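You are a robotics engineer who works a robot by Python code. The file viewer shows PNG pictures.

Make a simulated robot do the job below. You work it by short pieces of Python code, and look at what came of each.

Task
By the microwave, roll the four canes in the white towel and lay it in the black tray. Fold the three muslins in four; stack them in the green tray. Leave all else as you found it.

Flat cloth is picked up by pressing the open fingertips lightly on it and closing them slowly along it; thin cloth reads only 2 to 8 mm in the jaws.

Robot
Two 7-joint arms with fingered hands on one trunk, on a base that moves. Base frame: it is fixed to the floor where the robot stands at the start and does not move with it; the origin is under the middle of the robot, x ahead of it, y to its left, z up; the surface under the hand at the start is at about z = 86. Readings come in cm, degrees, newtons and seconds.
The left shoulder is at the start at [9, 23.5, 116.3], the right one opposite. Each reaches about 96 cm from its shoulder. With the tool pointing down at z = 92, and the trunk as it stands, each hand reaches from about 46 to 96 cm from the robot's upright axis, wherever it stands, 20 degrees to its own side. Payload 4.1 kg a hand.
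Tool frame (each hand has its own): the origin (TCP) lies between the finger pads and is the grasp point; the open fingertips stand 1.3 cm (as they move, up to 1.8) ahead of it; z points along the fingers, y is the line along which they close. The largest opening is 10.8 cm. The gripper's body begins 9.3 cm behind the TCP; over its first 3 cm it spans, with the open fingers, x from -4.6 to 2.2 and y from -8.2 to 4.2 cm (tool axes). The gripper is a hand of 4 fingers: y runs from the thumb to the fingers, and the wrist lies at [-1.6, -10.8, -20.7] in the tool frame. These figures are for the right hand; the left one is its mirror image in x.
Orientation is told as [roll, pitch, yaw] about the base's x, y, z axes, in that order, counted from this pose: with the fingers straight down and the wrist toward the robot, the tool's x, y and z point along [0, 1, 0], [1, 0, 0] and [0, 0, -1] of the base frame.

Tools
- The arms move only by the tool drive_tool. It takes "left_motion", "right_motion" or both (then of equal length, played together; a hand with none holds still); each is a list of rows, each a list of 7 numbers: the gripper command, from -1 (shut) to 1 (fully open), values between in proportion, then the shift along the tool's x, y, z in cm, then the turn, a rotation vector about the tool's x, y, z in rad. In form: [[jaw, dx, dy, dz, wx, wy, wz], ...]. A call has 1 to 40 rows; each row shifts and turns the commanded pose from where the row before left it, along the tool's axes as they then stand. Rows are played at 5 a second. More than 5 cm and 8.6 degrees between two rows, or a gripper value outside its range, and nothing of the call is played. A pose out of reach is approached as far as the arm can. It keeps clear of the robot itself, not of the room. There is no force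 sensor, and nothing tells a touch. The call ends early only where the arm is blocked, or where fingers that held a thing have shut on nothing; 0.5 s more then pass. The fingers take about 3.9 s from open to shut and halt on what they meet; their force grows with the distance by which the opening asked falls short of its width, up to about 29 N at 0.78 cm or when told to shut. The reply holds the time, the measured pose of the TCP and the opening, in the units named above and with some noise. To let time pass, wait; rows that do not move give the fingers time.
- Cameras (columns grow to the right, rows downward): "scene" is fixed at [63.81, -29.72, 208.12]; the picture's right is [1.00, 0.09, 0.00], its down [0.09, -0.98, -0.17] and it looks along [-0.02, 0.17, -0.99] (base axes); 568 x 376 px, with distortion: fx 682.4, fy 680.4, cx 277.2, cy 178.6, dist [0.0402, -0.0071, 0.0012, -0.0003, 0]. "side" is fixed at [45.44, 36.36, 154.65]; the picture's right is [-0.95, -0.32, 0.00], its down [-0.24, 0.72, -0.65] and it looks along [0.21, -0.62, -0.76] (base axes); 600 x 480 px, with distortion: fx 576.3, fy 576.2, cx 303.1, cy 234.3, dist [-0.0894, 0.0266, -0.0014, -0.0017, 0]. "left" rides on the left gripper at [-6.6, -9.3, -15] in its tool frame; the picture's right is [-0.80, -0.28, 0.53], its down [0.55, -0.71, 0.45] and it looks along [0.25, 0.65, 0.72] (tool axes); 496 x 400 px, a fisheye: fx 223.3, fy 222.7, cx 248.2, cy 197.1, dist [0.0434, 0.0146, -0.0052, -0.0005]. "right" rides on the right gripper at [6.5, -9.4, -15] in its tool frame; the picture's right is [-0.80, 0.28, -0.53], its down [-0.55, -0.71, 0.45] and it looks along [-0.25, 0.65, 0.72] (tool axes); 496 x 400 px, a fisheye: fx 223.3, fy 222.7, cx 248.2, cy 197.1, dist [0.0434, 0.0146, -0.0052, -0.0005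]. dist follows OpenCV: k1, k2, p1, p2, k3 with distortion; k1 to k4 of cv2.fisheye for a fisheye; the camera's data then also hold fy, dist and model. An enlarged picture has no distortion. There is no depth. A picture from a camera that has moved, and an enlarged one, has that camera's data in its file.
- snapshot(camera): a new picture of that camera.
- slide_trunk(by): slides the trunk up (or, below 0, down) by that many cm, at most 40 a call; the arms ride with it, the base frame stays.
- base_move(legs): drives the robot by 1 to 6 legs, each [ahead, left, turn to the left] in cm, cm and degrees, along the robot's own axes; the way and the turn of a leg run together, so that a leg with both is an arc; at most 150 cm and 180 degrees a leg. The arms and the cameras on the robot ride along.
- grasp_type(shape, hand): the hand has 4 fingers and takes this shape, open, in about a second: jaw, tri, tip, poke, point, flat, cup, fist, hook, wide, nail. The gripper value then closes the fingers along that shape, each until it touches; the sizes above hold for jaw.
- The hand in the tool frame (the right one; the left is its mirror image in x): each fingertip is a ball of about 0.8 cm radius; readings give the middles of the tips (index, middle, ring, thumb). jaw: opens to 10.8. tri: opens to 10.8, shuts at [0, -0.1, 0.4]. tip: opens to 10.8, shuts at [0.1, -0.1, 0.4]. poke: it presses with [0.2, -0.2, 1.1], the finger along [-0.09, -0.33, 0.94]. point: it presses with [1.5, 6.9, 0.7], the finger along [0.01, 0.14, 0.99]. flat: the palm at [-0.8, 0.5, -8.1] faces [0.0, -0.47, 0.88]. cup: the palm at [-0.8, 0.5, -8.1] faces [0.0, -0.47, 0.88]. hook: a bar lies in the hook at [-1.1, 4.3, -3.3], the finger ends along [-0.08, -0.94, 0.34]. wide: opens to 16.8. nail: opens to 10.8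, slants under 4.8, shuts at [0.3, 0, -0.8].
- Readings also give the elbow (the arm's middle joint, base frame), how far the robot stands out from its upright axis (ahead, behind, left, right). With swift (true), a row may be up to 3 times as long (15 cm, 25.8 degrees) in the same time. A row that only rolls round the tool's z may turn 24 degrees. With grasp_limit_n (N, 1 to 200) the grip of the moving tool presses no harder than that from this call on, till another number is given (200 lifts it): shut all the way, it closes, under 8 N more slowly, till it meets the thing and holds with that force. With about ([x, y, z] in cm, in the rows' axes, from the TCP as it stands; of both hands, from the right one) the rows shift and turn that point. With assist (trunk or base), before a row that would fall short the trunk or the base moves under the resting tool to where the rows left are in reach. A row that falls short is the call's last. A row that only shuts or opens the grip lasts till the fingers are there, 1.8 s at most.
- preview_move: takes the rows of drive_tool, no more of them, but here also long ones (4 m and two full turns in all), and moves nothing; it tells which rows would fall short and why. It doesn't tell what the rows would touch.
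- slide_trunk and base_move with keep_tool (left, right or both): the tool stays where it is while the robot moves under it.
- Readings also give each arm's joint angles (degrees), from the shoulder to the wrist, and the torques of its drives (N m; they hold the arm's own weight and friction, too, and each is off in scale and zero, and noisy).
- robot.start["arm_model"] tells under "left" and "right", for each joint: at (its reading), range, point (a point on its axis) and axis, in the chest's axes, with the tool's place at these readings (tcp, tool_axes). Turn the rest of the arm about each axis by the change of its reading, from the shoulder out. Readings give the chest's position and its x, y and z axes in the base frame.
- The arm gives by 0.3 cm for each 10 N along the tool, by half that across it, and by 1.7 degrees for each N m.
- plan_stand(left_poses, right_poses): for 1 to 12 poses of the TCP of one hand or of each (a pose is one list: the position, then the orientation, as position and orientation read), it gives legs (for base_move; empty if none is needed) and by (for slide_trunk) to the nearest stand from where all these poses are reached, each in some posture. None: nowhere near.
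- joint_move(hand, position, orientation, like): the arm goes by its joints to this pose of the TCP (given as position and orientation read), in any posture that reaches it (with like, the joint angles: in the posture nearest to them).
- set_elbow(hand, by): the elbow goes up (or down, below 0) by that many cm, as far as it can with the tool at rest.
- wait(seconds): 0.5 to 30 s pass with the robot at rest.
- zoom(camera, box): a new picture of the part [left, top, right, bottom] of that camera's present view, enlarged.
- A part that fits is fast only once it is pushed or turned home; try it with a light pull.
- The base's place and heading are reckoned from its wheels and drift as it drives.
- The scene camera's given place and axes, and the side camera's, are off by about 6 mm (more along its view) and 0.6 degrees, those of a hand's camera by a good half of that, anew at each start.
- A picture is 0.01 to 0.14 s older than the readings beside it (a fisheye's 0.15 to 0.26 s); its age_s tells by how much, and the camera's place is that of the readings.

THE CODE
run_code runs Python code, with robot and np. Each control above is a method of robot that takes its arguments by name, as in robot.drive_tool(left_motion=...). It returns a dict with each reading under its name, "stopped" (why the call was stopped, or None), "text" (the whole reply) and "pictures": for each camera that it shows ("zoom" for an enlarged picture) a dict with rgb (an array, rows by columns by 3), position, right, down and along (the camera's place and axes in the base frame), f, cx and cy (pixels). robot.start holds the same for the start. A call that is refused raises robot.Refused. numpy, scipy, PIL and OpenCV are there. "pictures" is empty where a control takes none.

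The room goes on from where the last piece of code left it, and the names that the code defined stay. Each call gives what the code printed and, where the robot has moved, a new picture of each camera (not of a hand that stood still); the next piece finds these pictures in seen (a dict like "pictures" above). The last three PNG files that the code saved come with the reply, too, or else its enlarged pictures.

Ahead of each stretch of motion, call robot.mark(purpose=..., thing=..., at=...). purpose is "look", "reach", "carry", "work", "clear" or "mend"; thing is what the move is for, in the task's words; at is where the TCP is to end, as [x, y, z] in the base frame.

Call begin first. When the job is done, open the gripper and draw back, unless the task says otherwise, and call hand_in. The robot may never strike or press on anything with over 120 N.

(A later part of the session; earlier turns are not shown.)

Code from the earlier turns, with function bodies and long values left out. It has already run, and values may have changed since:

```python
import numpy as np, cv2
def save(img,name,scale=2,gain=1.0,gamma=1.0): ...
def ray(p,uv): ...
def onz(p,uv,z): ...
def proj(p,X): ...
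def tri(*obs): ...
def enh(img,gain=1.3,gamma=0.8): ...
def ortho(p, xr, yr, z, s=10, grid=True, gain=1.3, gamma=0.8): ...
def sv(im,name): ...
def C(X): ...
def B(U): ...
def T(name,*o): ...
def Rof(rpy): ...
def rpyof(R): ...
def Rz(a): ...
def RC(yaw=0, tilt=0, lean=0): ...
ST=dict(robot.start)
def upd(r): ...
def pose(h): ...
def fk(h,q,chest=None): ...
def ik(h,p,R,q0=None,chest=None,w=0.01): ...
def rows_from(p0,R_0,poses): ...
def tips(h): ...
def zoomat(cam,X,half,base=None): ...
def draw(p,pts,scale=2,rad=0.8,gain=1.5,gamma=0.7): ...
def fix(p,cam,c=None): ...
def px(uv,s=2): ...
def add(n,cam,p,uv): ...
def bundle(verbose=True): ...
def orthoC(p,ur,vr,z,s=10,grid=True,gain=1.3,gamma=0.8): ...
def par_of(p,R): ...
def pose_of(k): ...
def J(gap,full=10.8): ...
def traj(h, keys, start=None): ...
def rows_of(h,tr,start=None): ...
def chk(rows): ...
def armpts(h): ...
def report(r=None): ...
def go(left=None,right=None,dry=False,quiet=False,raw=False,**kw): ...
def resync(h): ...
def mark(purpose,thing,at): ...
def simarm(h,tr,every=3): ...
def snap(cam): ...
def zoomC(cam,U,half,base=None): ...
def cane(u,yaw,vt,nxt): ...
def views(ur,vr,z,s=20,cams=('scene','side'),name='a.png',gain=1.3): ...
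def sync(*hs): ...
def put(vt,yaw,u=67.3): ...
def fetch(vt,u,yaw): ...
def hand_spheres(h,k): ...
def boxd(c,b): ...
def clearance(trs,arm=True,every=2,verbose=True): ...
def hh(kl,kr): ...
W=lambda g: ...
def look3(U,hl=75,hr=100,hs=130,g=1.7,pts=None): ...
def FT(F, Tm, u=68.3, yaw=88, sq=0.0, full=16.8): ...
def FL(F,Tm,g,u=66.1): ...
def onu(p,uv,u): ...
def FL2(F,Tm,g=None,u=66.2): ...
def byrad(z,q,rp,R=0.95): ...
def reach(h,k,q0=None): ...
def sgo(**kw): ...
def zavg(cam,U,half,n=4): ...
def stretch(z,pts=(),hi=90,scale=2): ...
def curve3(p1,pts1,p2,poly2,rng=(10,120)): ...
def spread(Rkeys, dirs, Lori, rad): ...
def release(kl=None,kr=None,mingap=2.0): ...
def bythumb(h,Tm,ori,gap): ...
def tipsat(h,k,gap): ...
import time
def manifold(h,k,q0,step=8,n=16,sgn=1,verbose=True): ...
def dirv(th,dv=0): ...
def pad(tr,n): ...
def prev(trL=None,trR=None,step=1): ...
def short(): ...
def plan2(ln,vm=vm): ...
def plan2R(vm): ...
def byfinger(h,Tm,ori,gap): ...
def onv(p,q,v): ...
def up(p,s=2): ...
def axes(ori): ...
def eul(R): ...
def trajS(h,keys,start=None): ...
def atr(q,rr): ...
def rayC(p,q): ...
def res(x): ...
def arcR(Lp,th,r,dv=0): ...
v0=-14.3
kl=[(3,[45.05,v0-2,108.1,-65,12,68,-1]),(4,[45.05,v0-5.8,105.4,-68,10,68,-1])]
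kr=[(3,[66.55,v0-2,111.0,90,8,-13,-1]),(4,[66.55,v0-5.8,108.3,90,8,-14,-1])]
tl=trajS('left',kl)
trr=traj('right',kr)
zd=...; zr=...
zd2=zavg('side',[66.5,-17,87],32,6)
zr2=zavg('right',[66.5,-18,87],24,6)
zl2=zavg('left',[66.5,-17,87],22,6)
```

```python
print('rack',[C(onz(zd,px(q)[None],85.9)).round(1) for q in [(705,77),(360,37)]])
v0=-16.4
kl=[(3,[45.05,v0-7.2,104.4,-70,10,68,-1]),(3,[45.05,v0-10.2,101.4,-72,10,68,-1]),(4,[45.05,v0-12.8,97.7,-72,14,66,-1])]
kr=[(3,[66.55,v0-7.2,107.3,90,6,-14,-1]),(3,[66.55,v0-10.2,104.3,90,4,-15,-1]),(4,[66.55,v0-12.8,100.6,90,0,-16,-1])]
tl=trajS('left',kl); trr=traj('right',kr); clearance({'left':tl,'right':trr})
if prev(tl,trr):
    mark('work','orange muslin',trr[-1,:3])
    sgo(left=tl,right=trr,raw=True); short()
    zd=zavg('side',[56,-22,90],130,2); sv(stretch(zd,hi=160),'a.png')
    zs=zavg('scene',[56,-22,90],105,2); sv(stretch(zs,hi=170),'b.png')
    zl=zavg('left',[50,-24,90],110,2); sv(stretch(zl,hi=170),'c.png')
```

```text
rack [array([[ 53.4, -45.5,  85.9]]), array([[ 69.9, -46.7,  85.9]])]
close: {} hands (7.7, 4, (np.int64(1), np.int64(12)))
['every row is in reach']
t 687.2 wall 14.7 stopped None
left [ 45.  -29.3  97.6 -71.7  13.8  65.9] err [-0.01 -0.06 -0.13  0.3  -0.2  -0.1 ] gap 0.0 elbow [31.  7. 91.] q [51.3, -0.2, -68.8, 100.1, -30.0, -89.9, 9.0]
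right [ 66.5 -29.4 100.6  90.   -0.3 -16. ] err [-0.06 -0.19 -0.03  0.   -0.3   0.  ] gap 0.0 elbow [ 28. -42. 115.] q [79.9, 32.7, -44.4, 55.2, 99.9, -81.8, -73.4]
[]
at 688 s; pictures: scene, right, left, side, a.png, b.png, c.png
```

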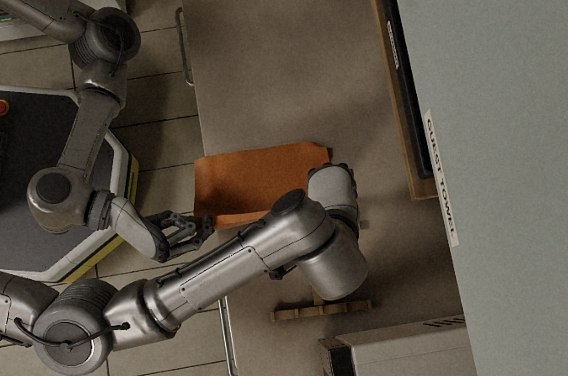

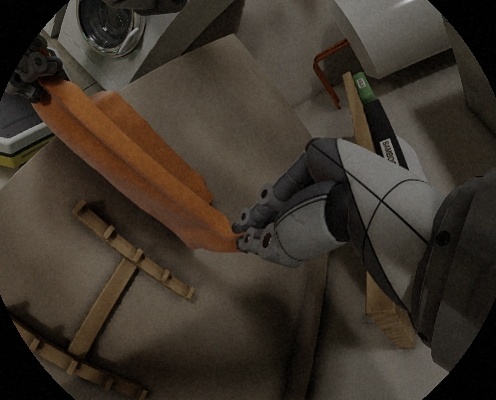

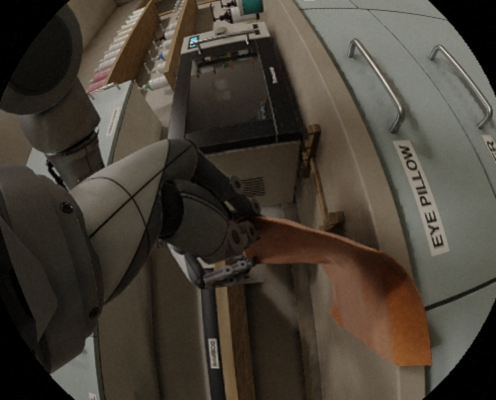

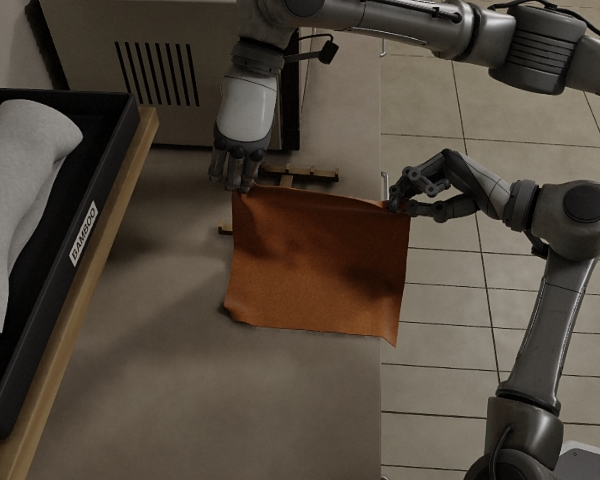

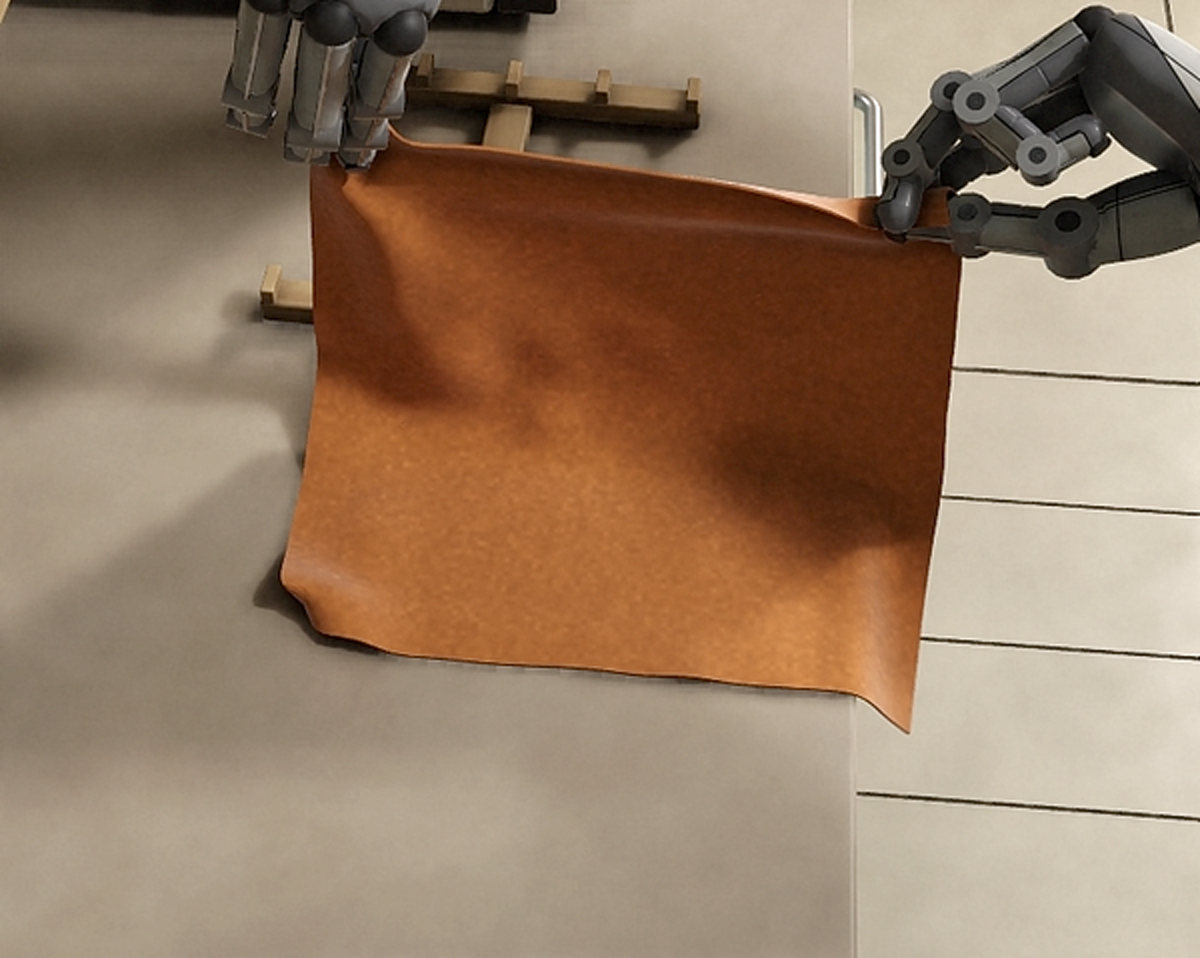

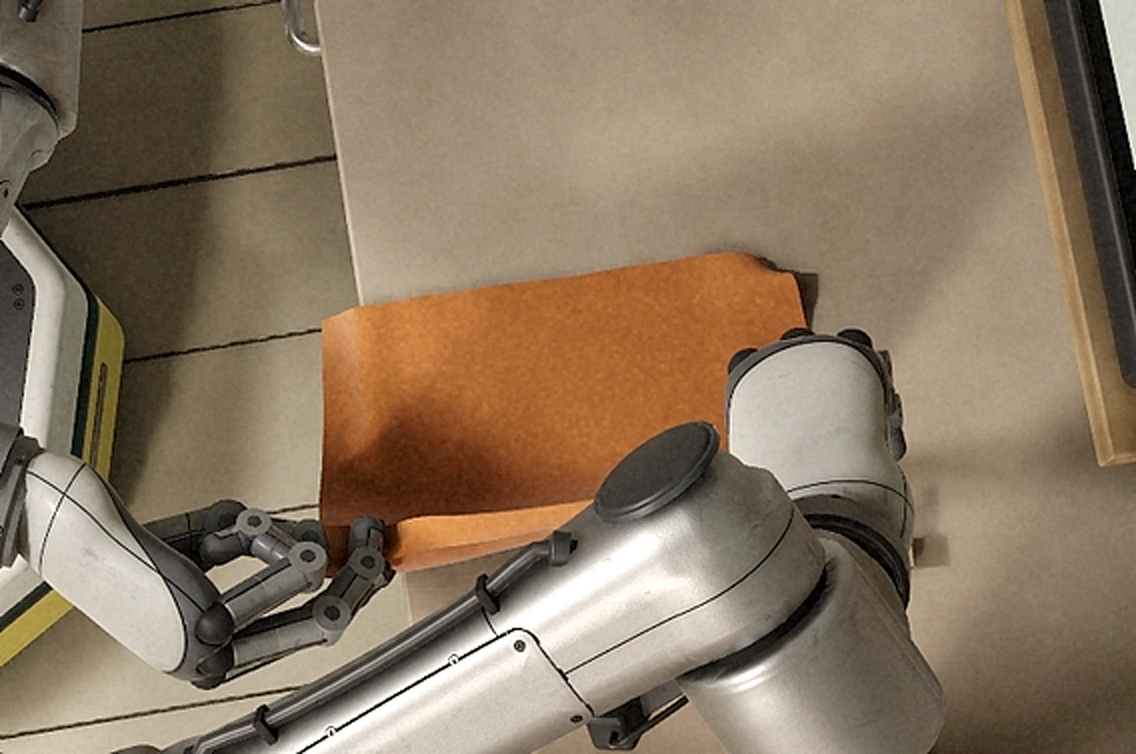

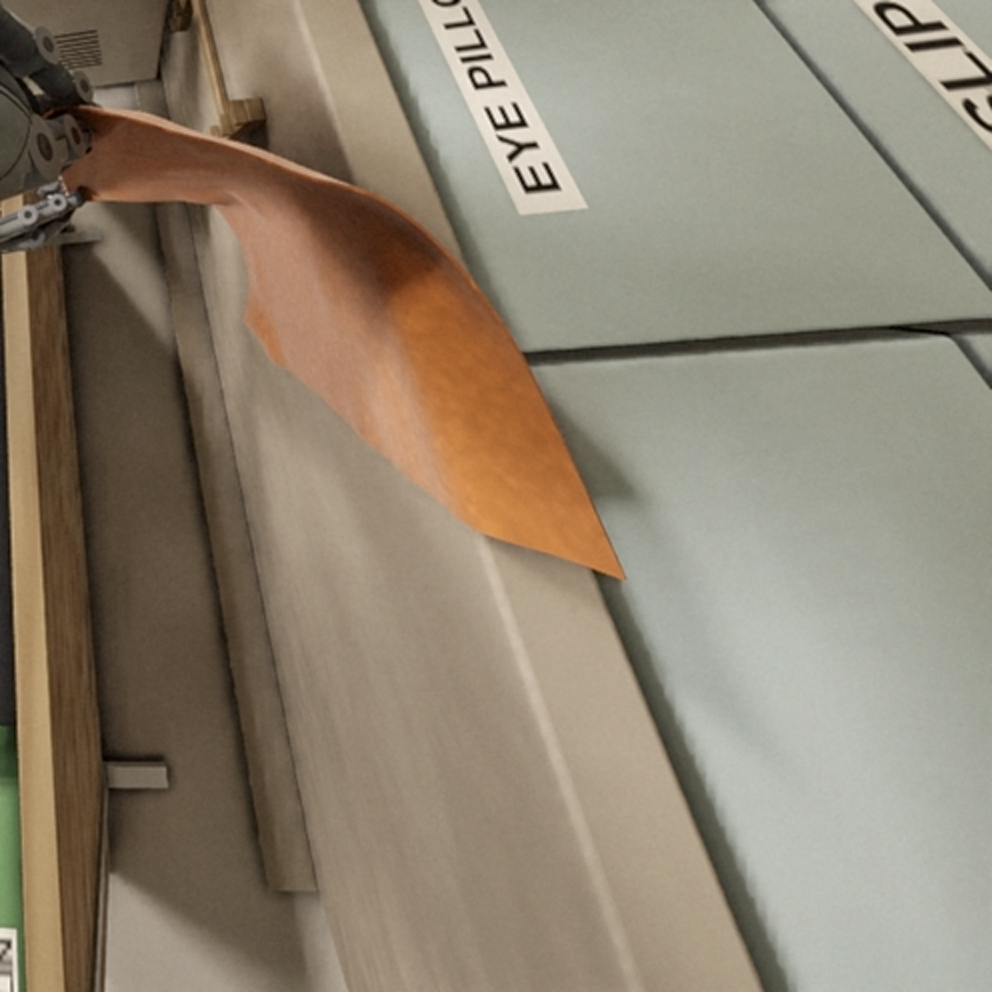

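```python
for q in [(360,306),(450,294),(540,282),(630,267),(720,253),(795,275),(805,325)]: print(q,C(onz(zs,px(q)[None],86.1)).round(1))
for q in [(850,694),(600,669),(400,655),(300,500),(305,470)]: print(q,C(onz(zd,px(q)[None],86.1)).round(1))
T('C',(zd,px((909,733))),(zs,px((322,319))),(zl,px((624,578))))
print(axes((-65,50,52)).round(2)); print(ST['left_fingertips'],ST['right_fingertips'])
```

```text
(360, 306) [[ 45.9 -15.8  86.1]]
(450, 294) [[ 50.6 -16.   86.1]]
(540, 282) [[ 55.2 -16.   86.1]]
(630, 267) [[ 59.9 -16.   86.1]]
(720, 253) [[ 64.6 -16.   86.1]]
(795, 275) [[ 68.2 -17.8  86.1]]
(805, 325) [[ 68.2 -20.4  86.1]]
(850, 694) [[ 46.1 -15.8  86.1]]
(600, 669) [[ 55.6 -16.   86.1]]
(400, 655) [[ 63.2 -15.9  86.1]]
(300, 500) [[ 68.2 -22.6  86.1]]
(305, 470) [[ 68.3 -24.1  86.1]]
C [46.11 -4.87 83.61] ctr [ 43.64 -15.65  83.61] [0.06, 0.05, 0.07]
[[ 0.3   0.81  0.51]
 [ 0.27 -0.58  0.77]
 [ 0.91 -0.09 -0.4 ]]
[[-1.25, 1.09, 0.65], [0.96, 0.14, 0.18], [2.67, -0.48, -7.13], [-0.27, 0.44, -0.11]] [[1.12, 0.45, 0.56], [-0.91, 0.15, 0.56], [-2.88, 0.02, 0.01], [0.2, -0.26, 0.37]]
at 688 s; pictures: none, as the robot has not moved
```

```python
kr=[(3,[66.5,-26.9,98.7,90,-6,-16,-1]),(3,[66.5,-23.1,95.3,90,-12,-16,-1]),(3,[66.45,-20.1,91.7,90,-18,-16,-1]),(4,[66.45,-18.4,88.5,90,-22,-16,-1])]
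kl=[(3,[45.05,-27.3,96.2,-70,22,62,-1]),(3,[45.05,-24.4,93.4,-68,33,58,-1]),(3,[45.05,-22.1,90.4,-66,43,55,-1]),(4,[45.05,-20.8,87.7,-65,50,52,-1])]
tl=trajS('left',kl); trr=traj('right',kr); clearance({'left':tl,'right':trr}); simarm('left',tl,4); print(np.linalg.norm(tl[:,:3]-trr[:,:3],axis=1).round(1))
if prev(tl,trr):
    mark('work','orange muslin',trr[-1,:3])
    sgo(left=tl,right=trr,raw=True); short()
    zd=zavg('side',[56,-21,87],120,2); sv(stretch(zd,hi=160),'a.png')
    zs=zavg('scene',[56,-22,87],95,2); sv(stretch(zs,hi=170),'b.png')
    zl=zavg('left',[46,-21,87],100,2); sv(stretch(zl,hi=170),'c.png')
```

```text
close: {} hands (8.8, 0, (np.int64(0), np.int64(14)))
0 [ 45. -29.  97. -72.  15.  65.] e 0.0 wrist [ 24. -22. 104.] elbow [31.  8. 91.] [ 51.   1. -69. 100. -31. -89.  11.]
4 [ 45. -25.  94. -69.  29.  59.] e 0.0 wrist [ 24. -17. 100.] elbow [29. 13. 87.] [ 42.   6. -70. 104. -41. -82.  26.]
8 [ 45. -22.  90. -66.  43.  55.] e 0.0 wrist [ 24. -13.  93.] elbow [28. 19. 85.] [ 36.  13. -73. 103. -55. -75.  47.]
12 [ 45. -21.  88. -65.  50.  52.] e 0.0 wrist [ 24. -11.  88.] elbow [27. 22. 84.] [ 33.  16. -74. 100. -63. -71.  61.]
[21.7 21.6 21.6 21.6 21.6 21.6 21.6 21.5 21.5 21.5 21.5 21.5 21.5]
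['every row is in reach']
t 690.7 wall 18.4 stopped None
left [ 45.  -20.7  87.6 -64.9  49.9  52.1] err [-0.04  0.09 -0.13  0.1  -0.1   0.1 ] gap 0.0 elbow [25. 22. 83.] q [30.9, 15.2, -72.3, 100.1, -64.9, -69.6, 59.6]
right [ 66.5 -18.5  88.5  89.8 -22.4 -16.3] err [ 0.01 -0.09  0.04 -0.2  -0.4  -0.3 ] gap 0.0 elbow [ 31. -35. 111.] q [78.4, 20.4, -62.0, 62.7, 79.3, -73.8, -57.2]
[]
at 691 s; pictures: scene, right, left, side, a.png, b.png, c.png
```

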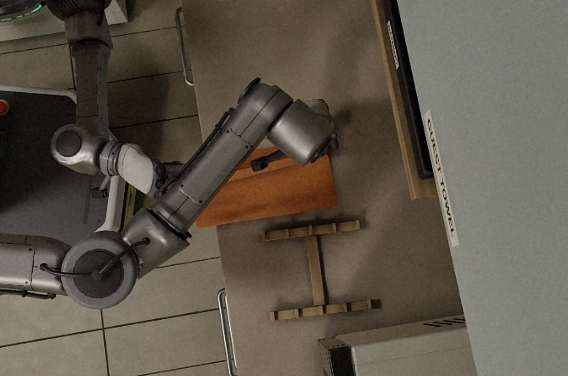

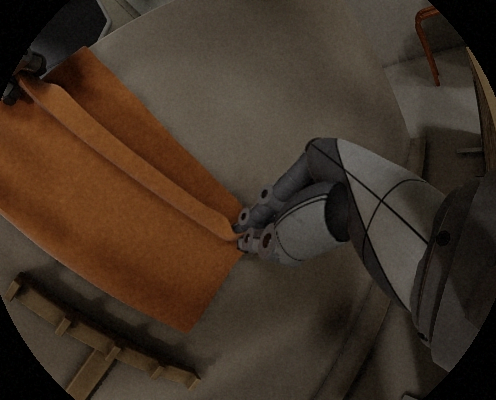

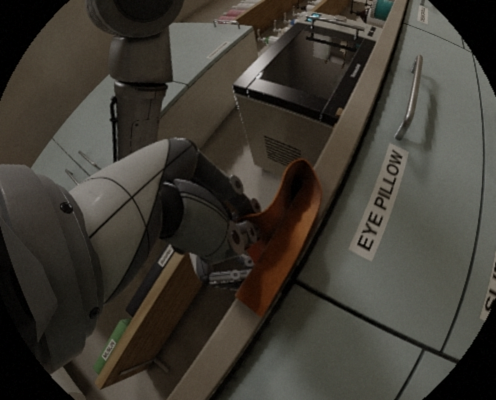

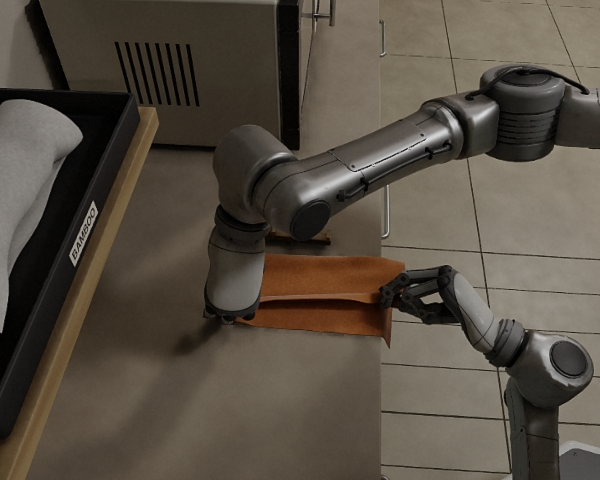

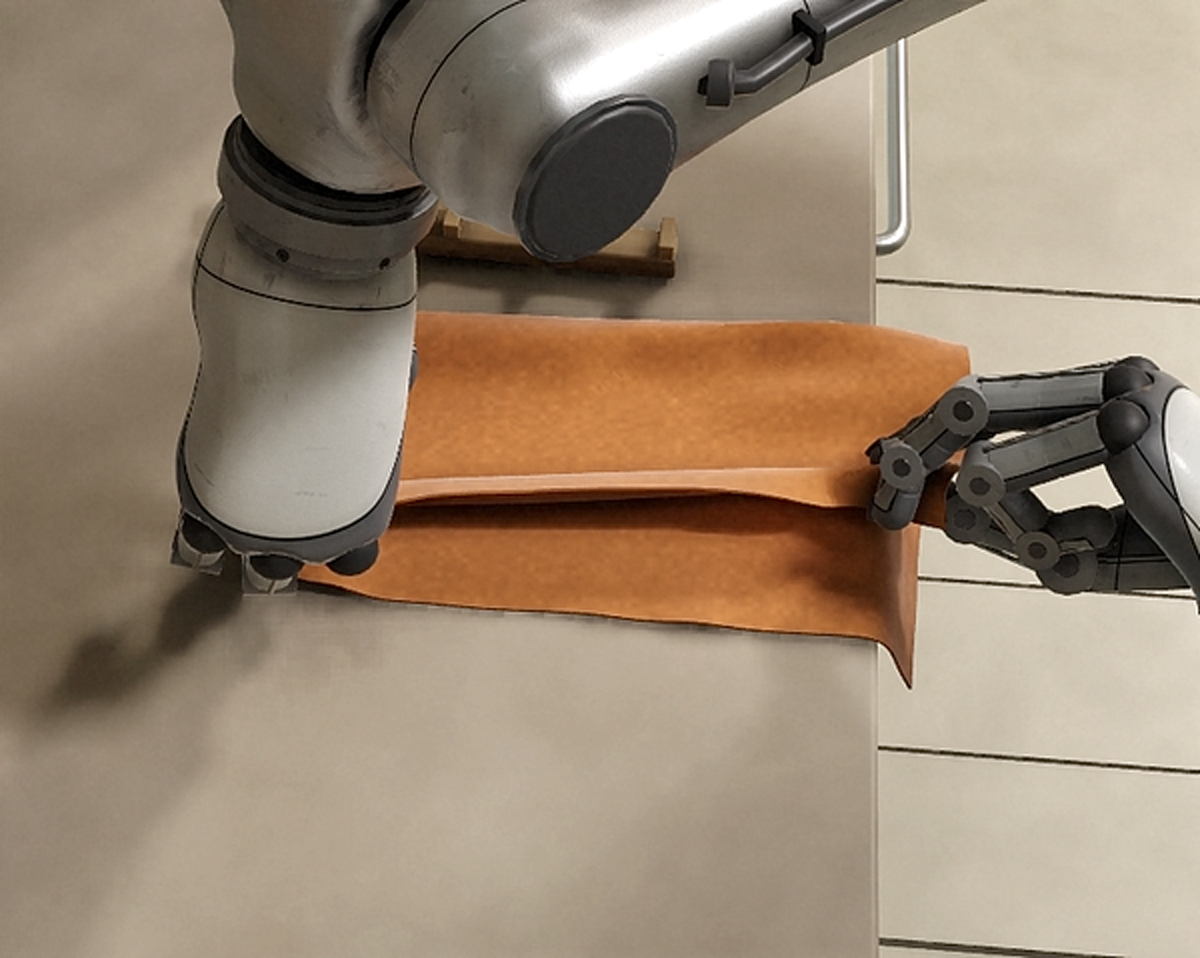

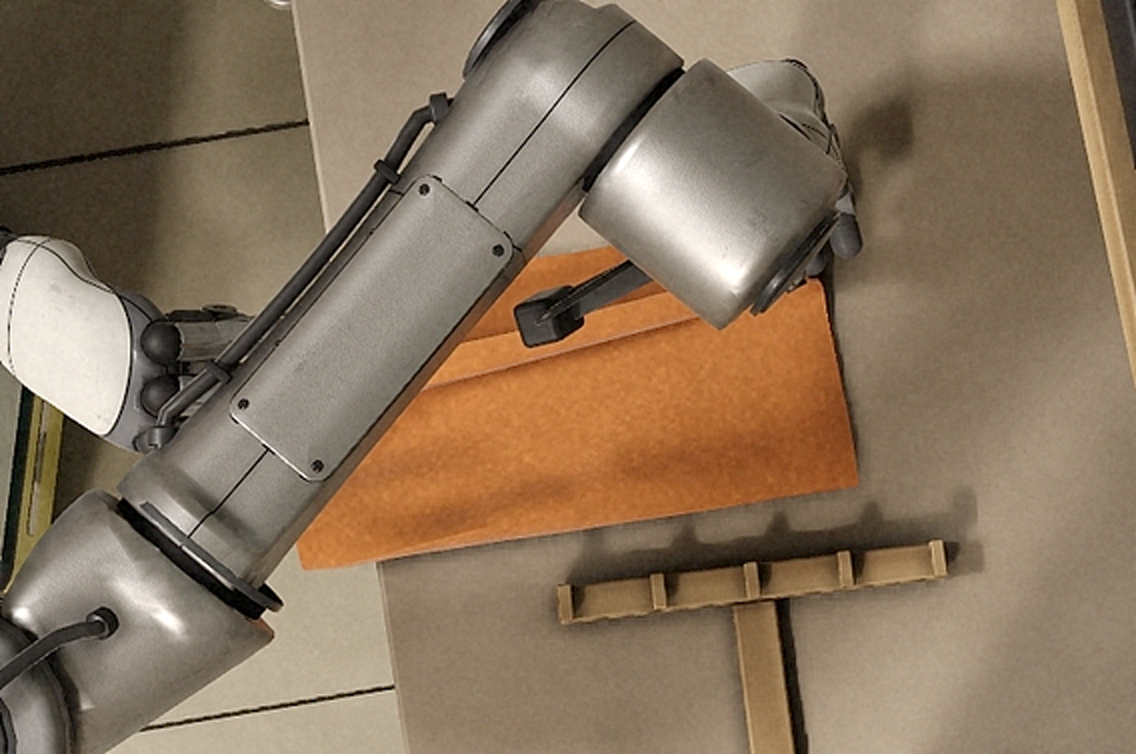

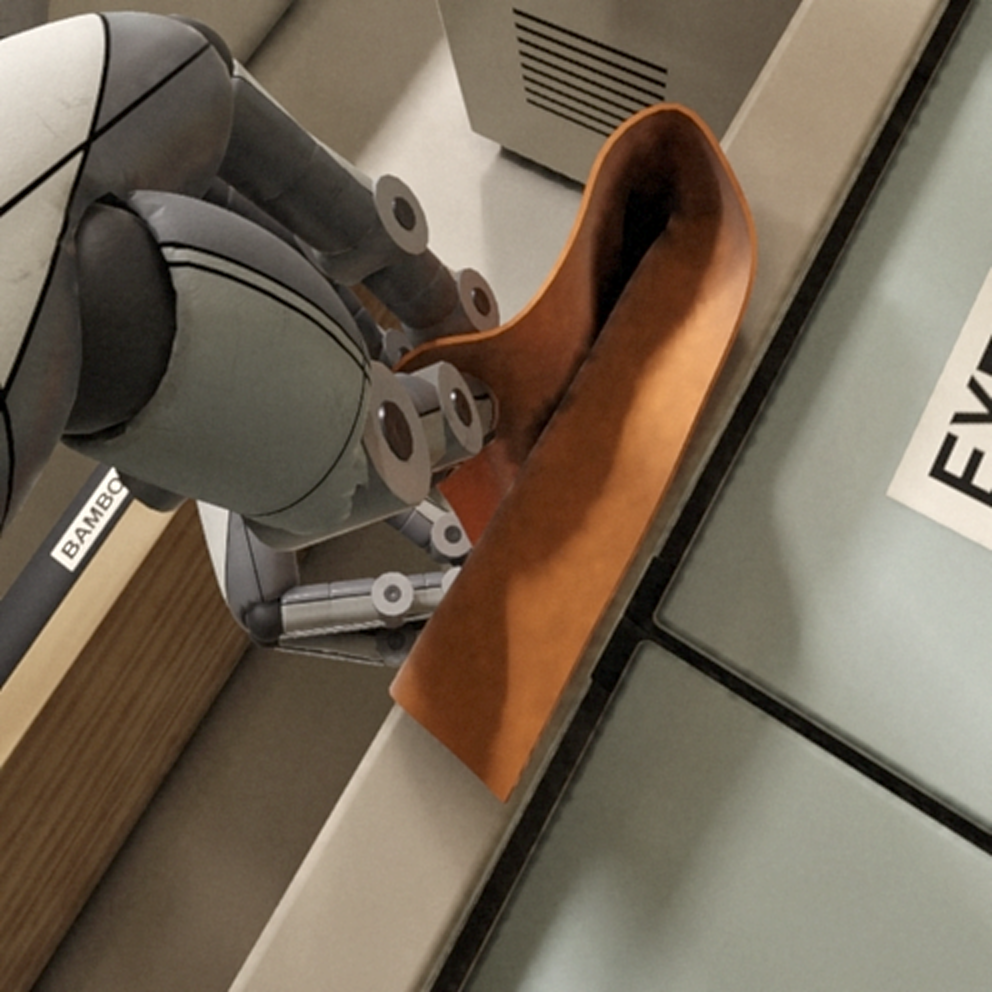

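```python
zr=zavg('right',[57,-21,87],140,2); sv(stretch(zr,hi=150),'a.png')
print('fold'); 
for q in [(390,560),(620,525),(858,486)]: print(q,C(onz(zs,px(q)[None],86.8)).round(1))
print('hem'); curve3(zs,[(470,343),(520,330),(600,309),(660,293)],zd,[(398,503),(500,496),(600,490),(700,488),(760,495),(830,505)],rng=(100,130))
print('ridge'); curve3(zs,[(435,386),(520,365),(600,345),(695,319)],zd,[(400,481),(500,477),(600,472),(700,468),(830,467)],rng=(100,130))
print(C(tips('left')).round(1),C(tips('right')).round(1))
zd2=zavg('side',[45,-20,87],45,3); sv(stretch(zd2,hi=140),'b.png')
```

```text
fold
(390, 560) [[ 46.7 -28.9  86.8]]
(620, 525) [[ 57.2 -29.   86.8]]
(858, 486) [[ 68.2 -28.9  86.8]]
hem
(470, 343) [ 51.8 -19.9  88.4] px err 0.3
(520, 330) [ 54.1 -19.7  88.5] px err 0.3
(600, 309) [ 57.9 -19.3  88.3] px err 0.6
(660, 293) [ 60.7 -18.9  88.1] px err 0.6
ridge
(435, 386) [ 49.9 -21.5  87.8] px err 0.2
(520, 365) [ 53.9 -21.1  87.6] px err 0.3
(600, 345) [ 57.6 -20.7  87.4] px err 0.2
(695, 319) [ 62.1 -20.2  87.2] px err 0.3
[[ 45.5 -22.4  87.5]
 [ 45.3 -19.9  88.1]
 [ 39.2 -17.6  91.4]
 [ 44.9 -21.2  87.7]] [[ 65.6 -18.5  87.7]
 [ 67.5 -18.5  88.2]
 [ 69.2 -18.2  89.3]
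 [ 66.4 -18.9  88.3]]
at 691 s; pictures: a.png, b.png
```

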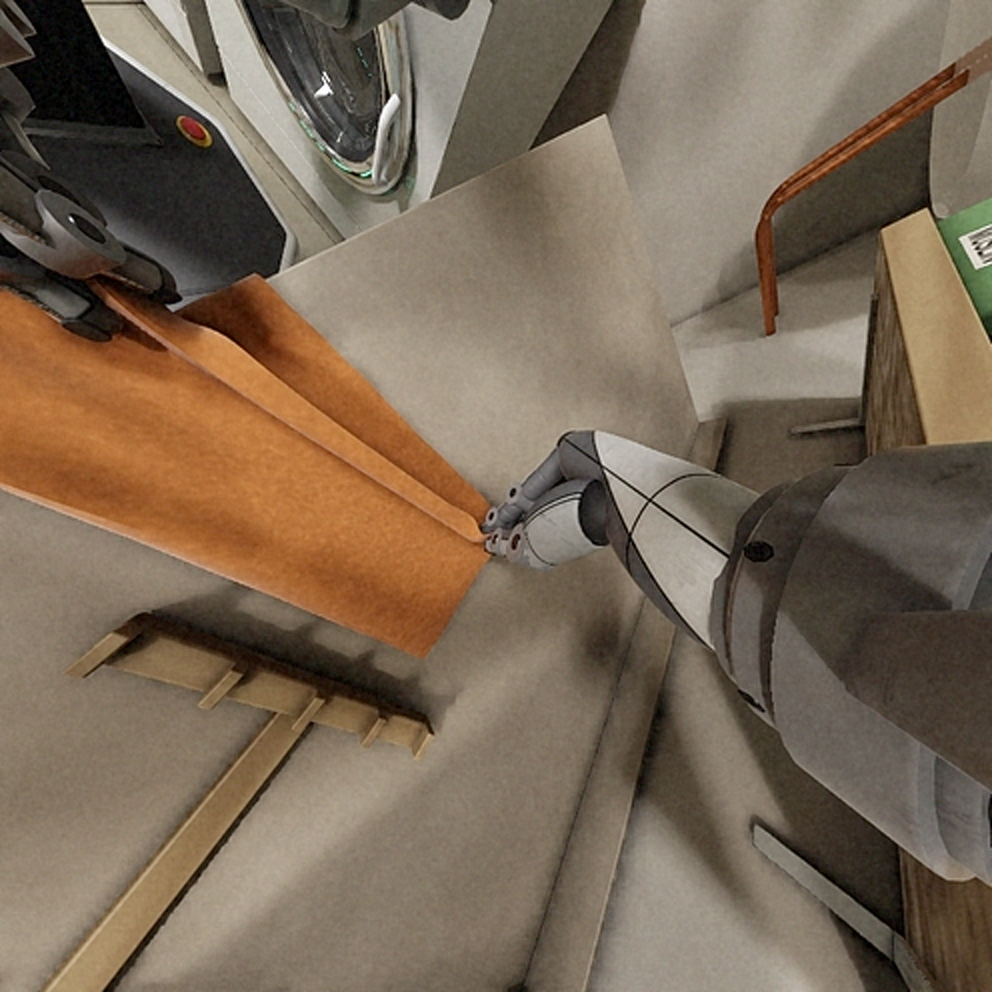

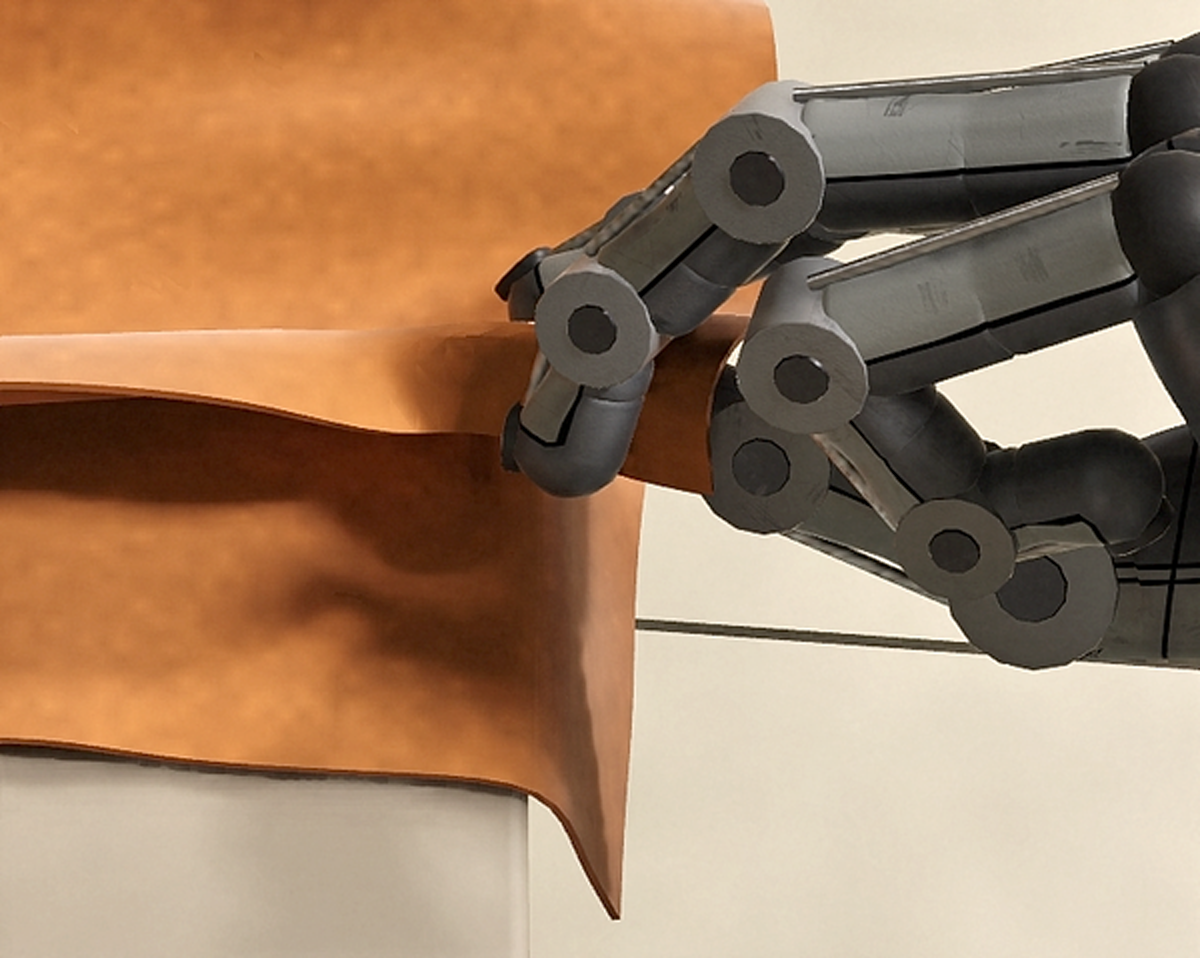

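```python
oR=(90,-22,-16); oLL=(-65,50,52)
kr=[(5,bythumb('right',[66.4,-19.2,88.7],oR,2.6)),(2,bythumb('right',[66.4,-19.0,88.8],oR,2.6)),(4,bythumb('right',[66.4,-15,90.3],oR,2.8)),(3,bythumb('right',[65.5,-13.5,94],(86,-16,-14),3.2))]
kl=[(5,bythumb('left',[45.0,-20.6,87.4],oLL,2.4)),(2,bythumb('left',[44.9,-20.4,87.4],oLL,2.6)),(4,bythumb('left',[41.6,-18.6,87.2],oLL,2.8)),(3,bythumb('left',[39.8,-15.5,88.5],(-66,47,48),3.2))]
tl=trajS('left',kl); trr=traj('right',kr); clearance({'left':tl,'right':trr}); print(np.round(kr[0][1],1),np.round(kl[0][1],1))
if prev(tl,trr):
    mark('clear','orange muslin',trr[-1,:3])
    sgo(left=tl[:7],right=trr[:7],raw=True,quiet=True); print(ST['left_finger_gap'],ST['right_finger_gap'],ST['left_fingertips'])
    if min(ST['left_finger_gap'],ST['right_finger_gap'])>1.5:
        sgo(left=tl[7:],right=trr[7:],raw=True); short()
    zd=zavg('side',[56,-21,87],120,2); sv(stretch(zd,hi=160),'a.png')
    zr=zavg('right',[57,-22,87],130,2); sv(stretch(zr,hi=150),'b.png')
    zl=zavg('left',[46,-22,86],100,2); sv(stretch(zl,hi=170),'c.png')
```

```text
close: {} hands (10.6, 4, (np.int64(0), np.int64(15)))
[ 66.2 -17.1  88.1  90.  -22.  -16.   -0.5] [ 45.3 -21.8  89.  -65.   50.   52.   -0.6]
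['every row is in reach']
2.57 2.52 [[-0.9, 2.06, 0.38], [0.94, 2.06, 0.4], [2.69, -0.83, -5.9], [0.14, -2.11, 0.35]]
t 695.4 wall 8.7 stopped None
left [ 40.1 -17.1  90.2 -65.5  47.   47.6] err [-0.07 -0.01 -0.12  0.5   0.   -0.4 ] gap 3.17 elbow [24. 25. 83.] q [27.8, 19.6, -74.3, 116.1, -59.4, -72.3, 49.7]
right [ 65.5 -11.2  93.5  85.8 -16.4 -14. ] err [ 0.04 -0.15 -0.09 -0.2  -0.4  -0.  ] gap 3.1 elbow [ 32. -32. 112.] q [81.8, 16.8, -57.9, 63.6, 80.9, -75.8, -46.8]
[]
at 695 s; pictures: scene, right, left, side, a.png, b.png, c.png
```

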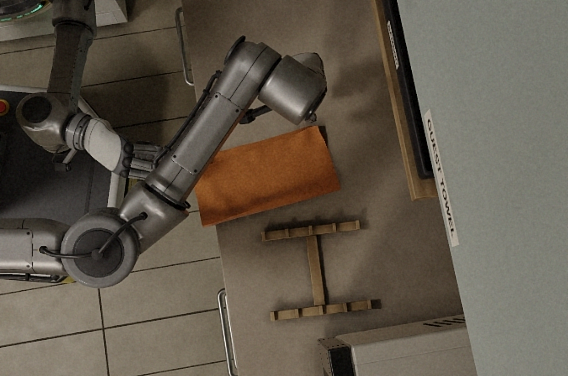

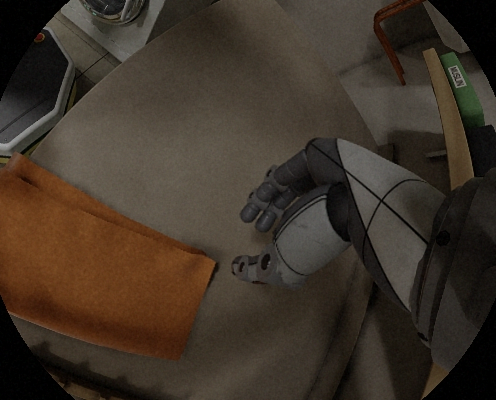

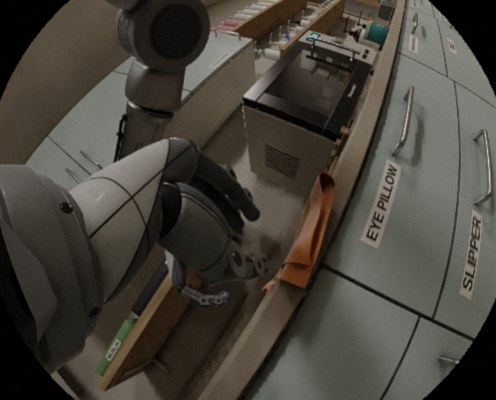

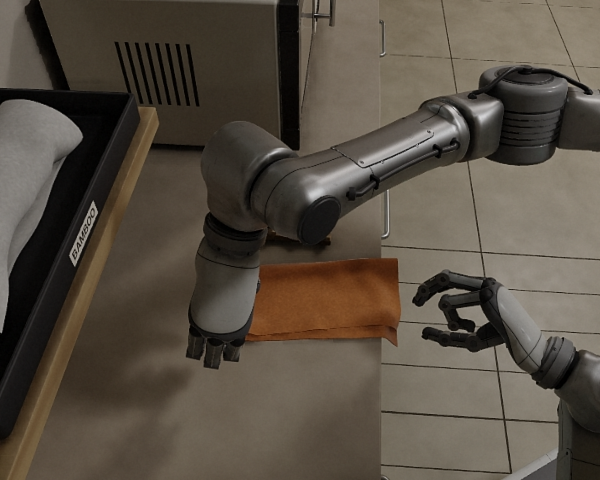

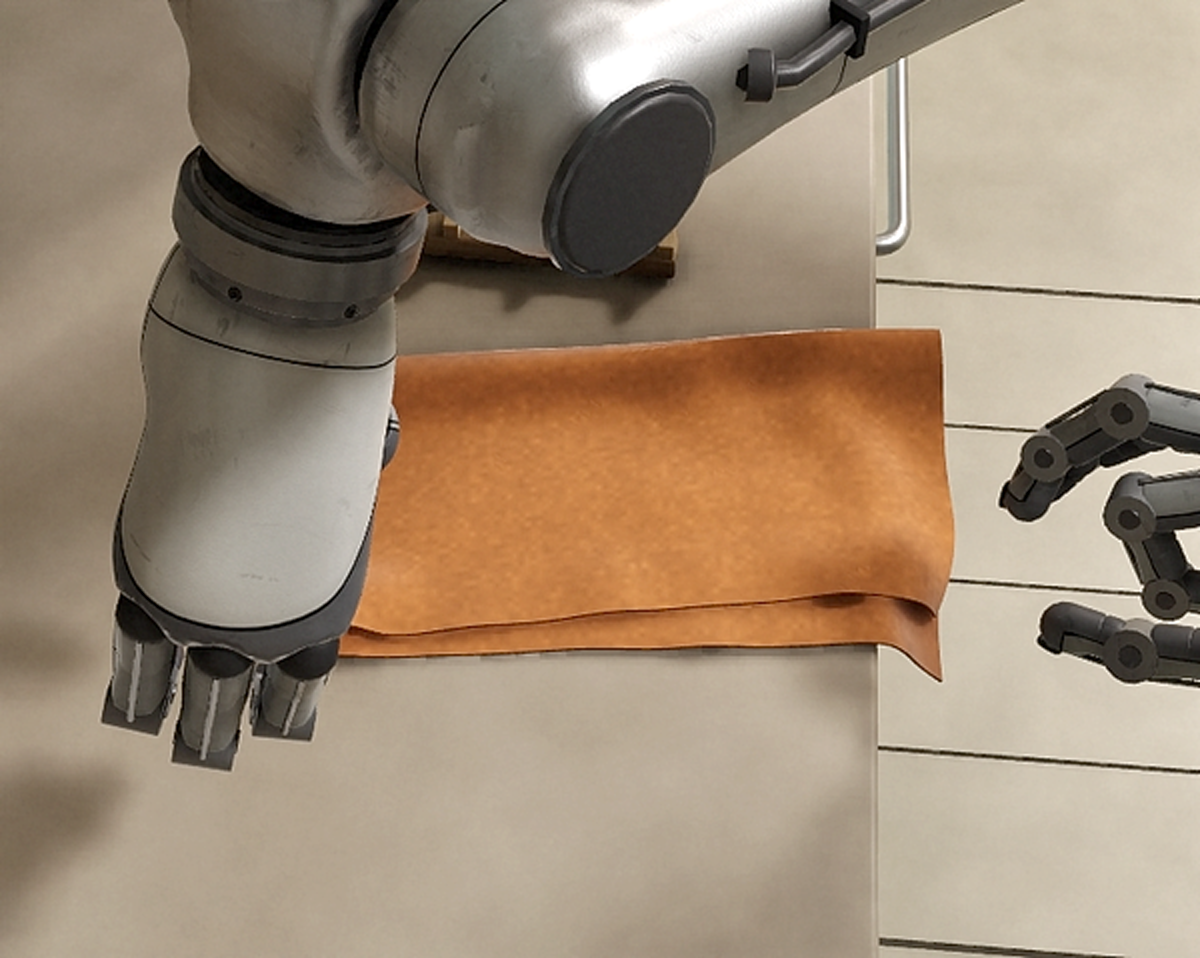

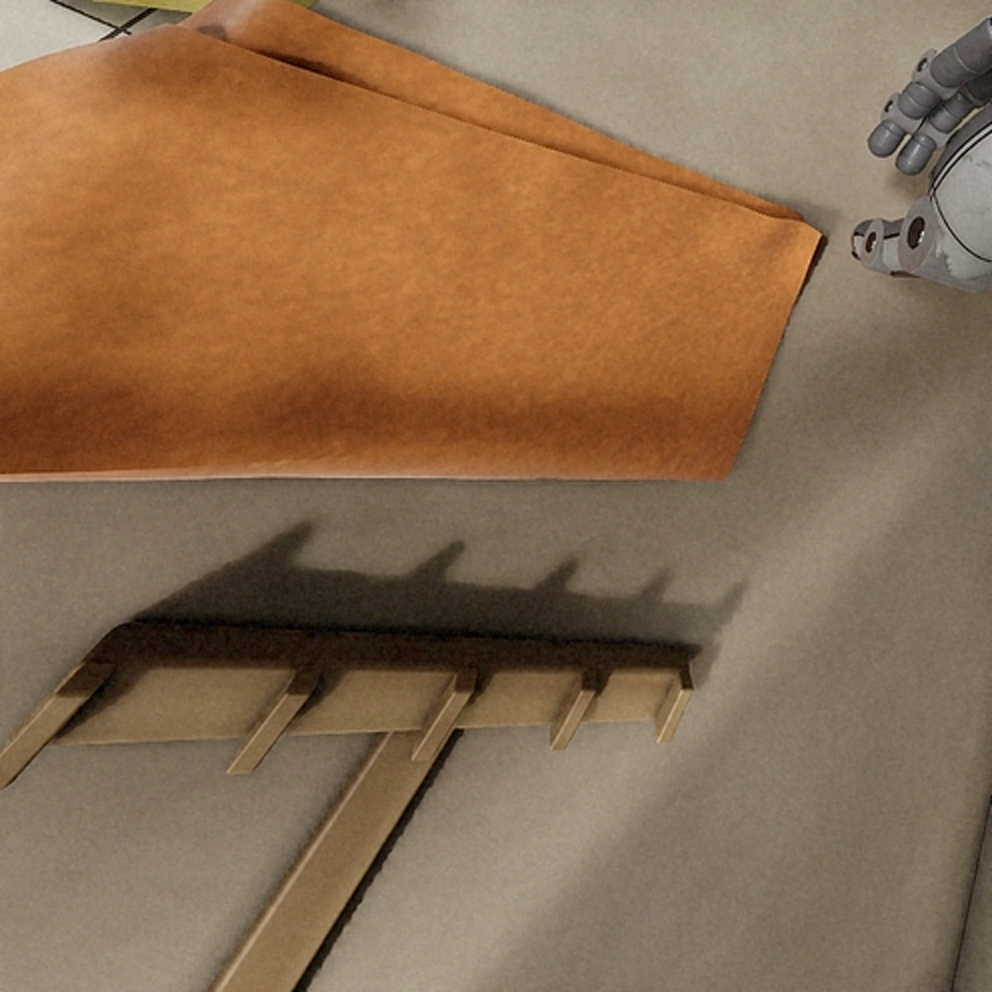

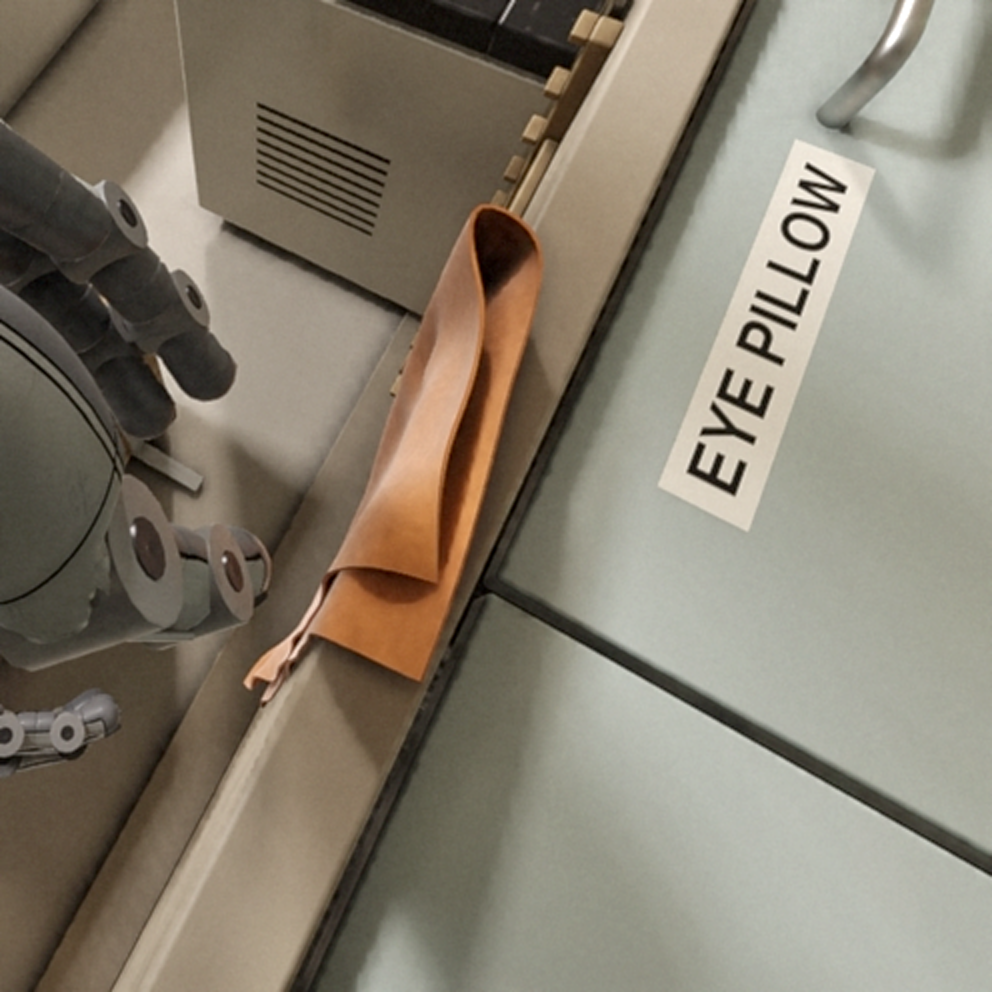

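```python
zs=zavg('scene',[56,-21,87],95,3); sv(stretch(zs,hi=170),'a.png')
T('B',(zd,px((936,614))),(zl,px((438,583)))); T('C',(zd,px((942,681))),(zl,px((420,682))))
print('top hem'); curve3(zd,[(390,634),(500,625),(600,614),(700,605),(800,597),(850,593),(900,598)],zr,[(820,235),(790,220),(700,190),(600,162),(500,130),(400,98),(300,68),(220,42),(175,25),(120,38)],rng=(60,100))
for q in [(350,657),(500,654),(700,648),(878,645)]: print('bottom hem',C(onz(zd,px(q)[None],86.0)).round(1))
print('near edge top'); curve3(zl,[(438,560),(443,480),(462,410),(480,340),(480,270),(472,225),(490,205)],zd,[(936,614),(950,570),(953,520),(945,450),(942,380),(941,332)],rng=(12,40))
print('near edge bottom'); curve3(zl,[(430,645),(470,520),(510,390),(540,280)],zd,[(942,681),(938,620),(935,520),(935,400),(938,340)],rng=(12,40))
```

```text
B [46.69 -7.38 84.1 ] ctr [ 43.61 -18.23  84.1 ] [0.0, 0.0]
C [45.89 -5.18 83.53] ctr [ 43.36 -15.9   83.53] [0.04, 0.04]
top hem
(390, 634) [ 62.6 -14.2  86.6] px err 0.2
(500, 625) [ 58.9 -14.9  86.5] px err 0.2
(600, 614) [ 55.5 -15.7  86.5] px err 0.1
(700, 605) [ 52.1 -16.3  86.6] px err 0.2
(800, 597) [ 48.6 -17.   86.6] px err 0.1
(850, 593) [ 46.9 -17.3  86.5] px err 0.2
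(900, 598) [ 45.1 -17.6  85.9] px err 0.1
bottom hem [[ 64.  -13.5  86. ]]
bottom hem [[ 58.8 -14.1  86. ]]
bottom hem [[ 52. -15.  86.]]
bottom hem [[ 45.9 -15.6  86. ]]
near edge top
(438, 560) [ 43.4 -18.7  84.3] px err 0.2
(443, 480) [ 43.2 -20.5  85.1] px err 0.3
(462, 410) [ 43.2 -22.4  85.4] px err 0.3
(480, 340) [ 43.4 -24.6  85.8] px err 0.1
(480, 270) [ 43.6 -26.7  86.7] px err 0.3
(472, 225) [ 43.7 -28.   87.5] px err 0.3
(490, 205) [ 43.6 -28.8  87.3] px err 2.4
near edge bottom
(430, 645) [ 43.4 -16.8  83.7] px err 0.5
(470, 520) [ 43.6 -20.   84.1] px err 0.3
(510, 390) [ 43.6 -23.8  84.5] px err 0.4
(540, 280) [ 43.7 -27.2  85.1] px err 0.3
at 695 s; pictures: a.png
```

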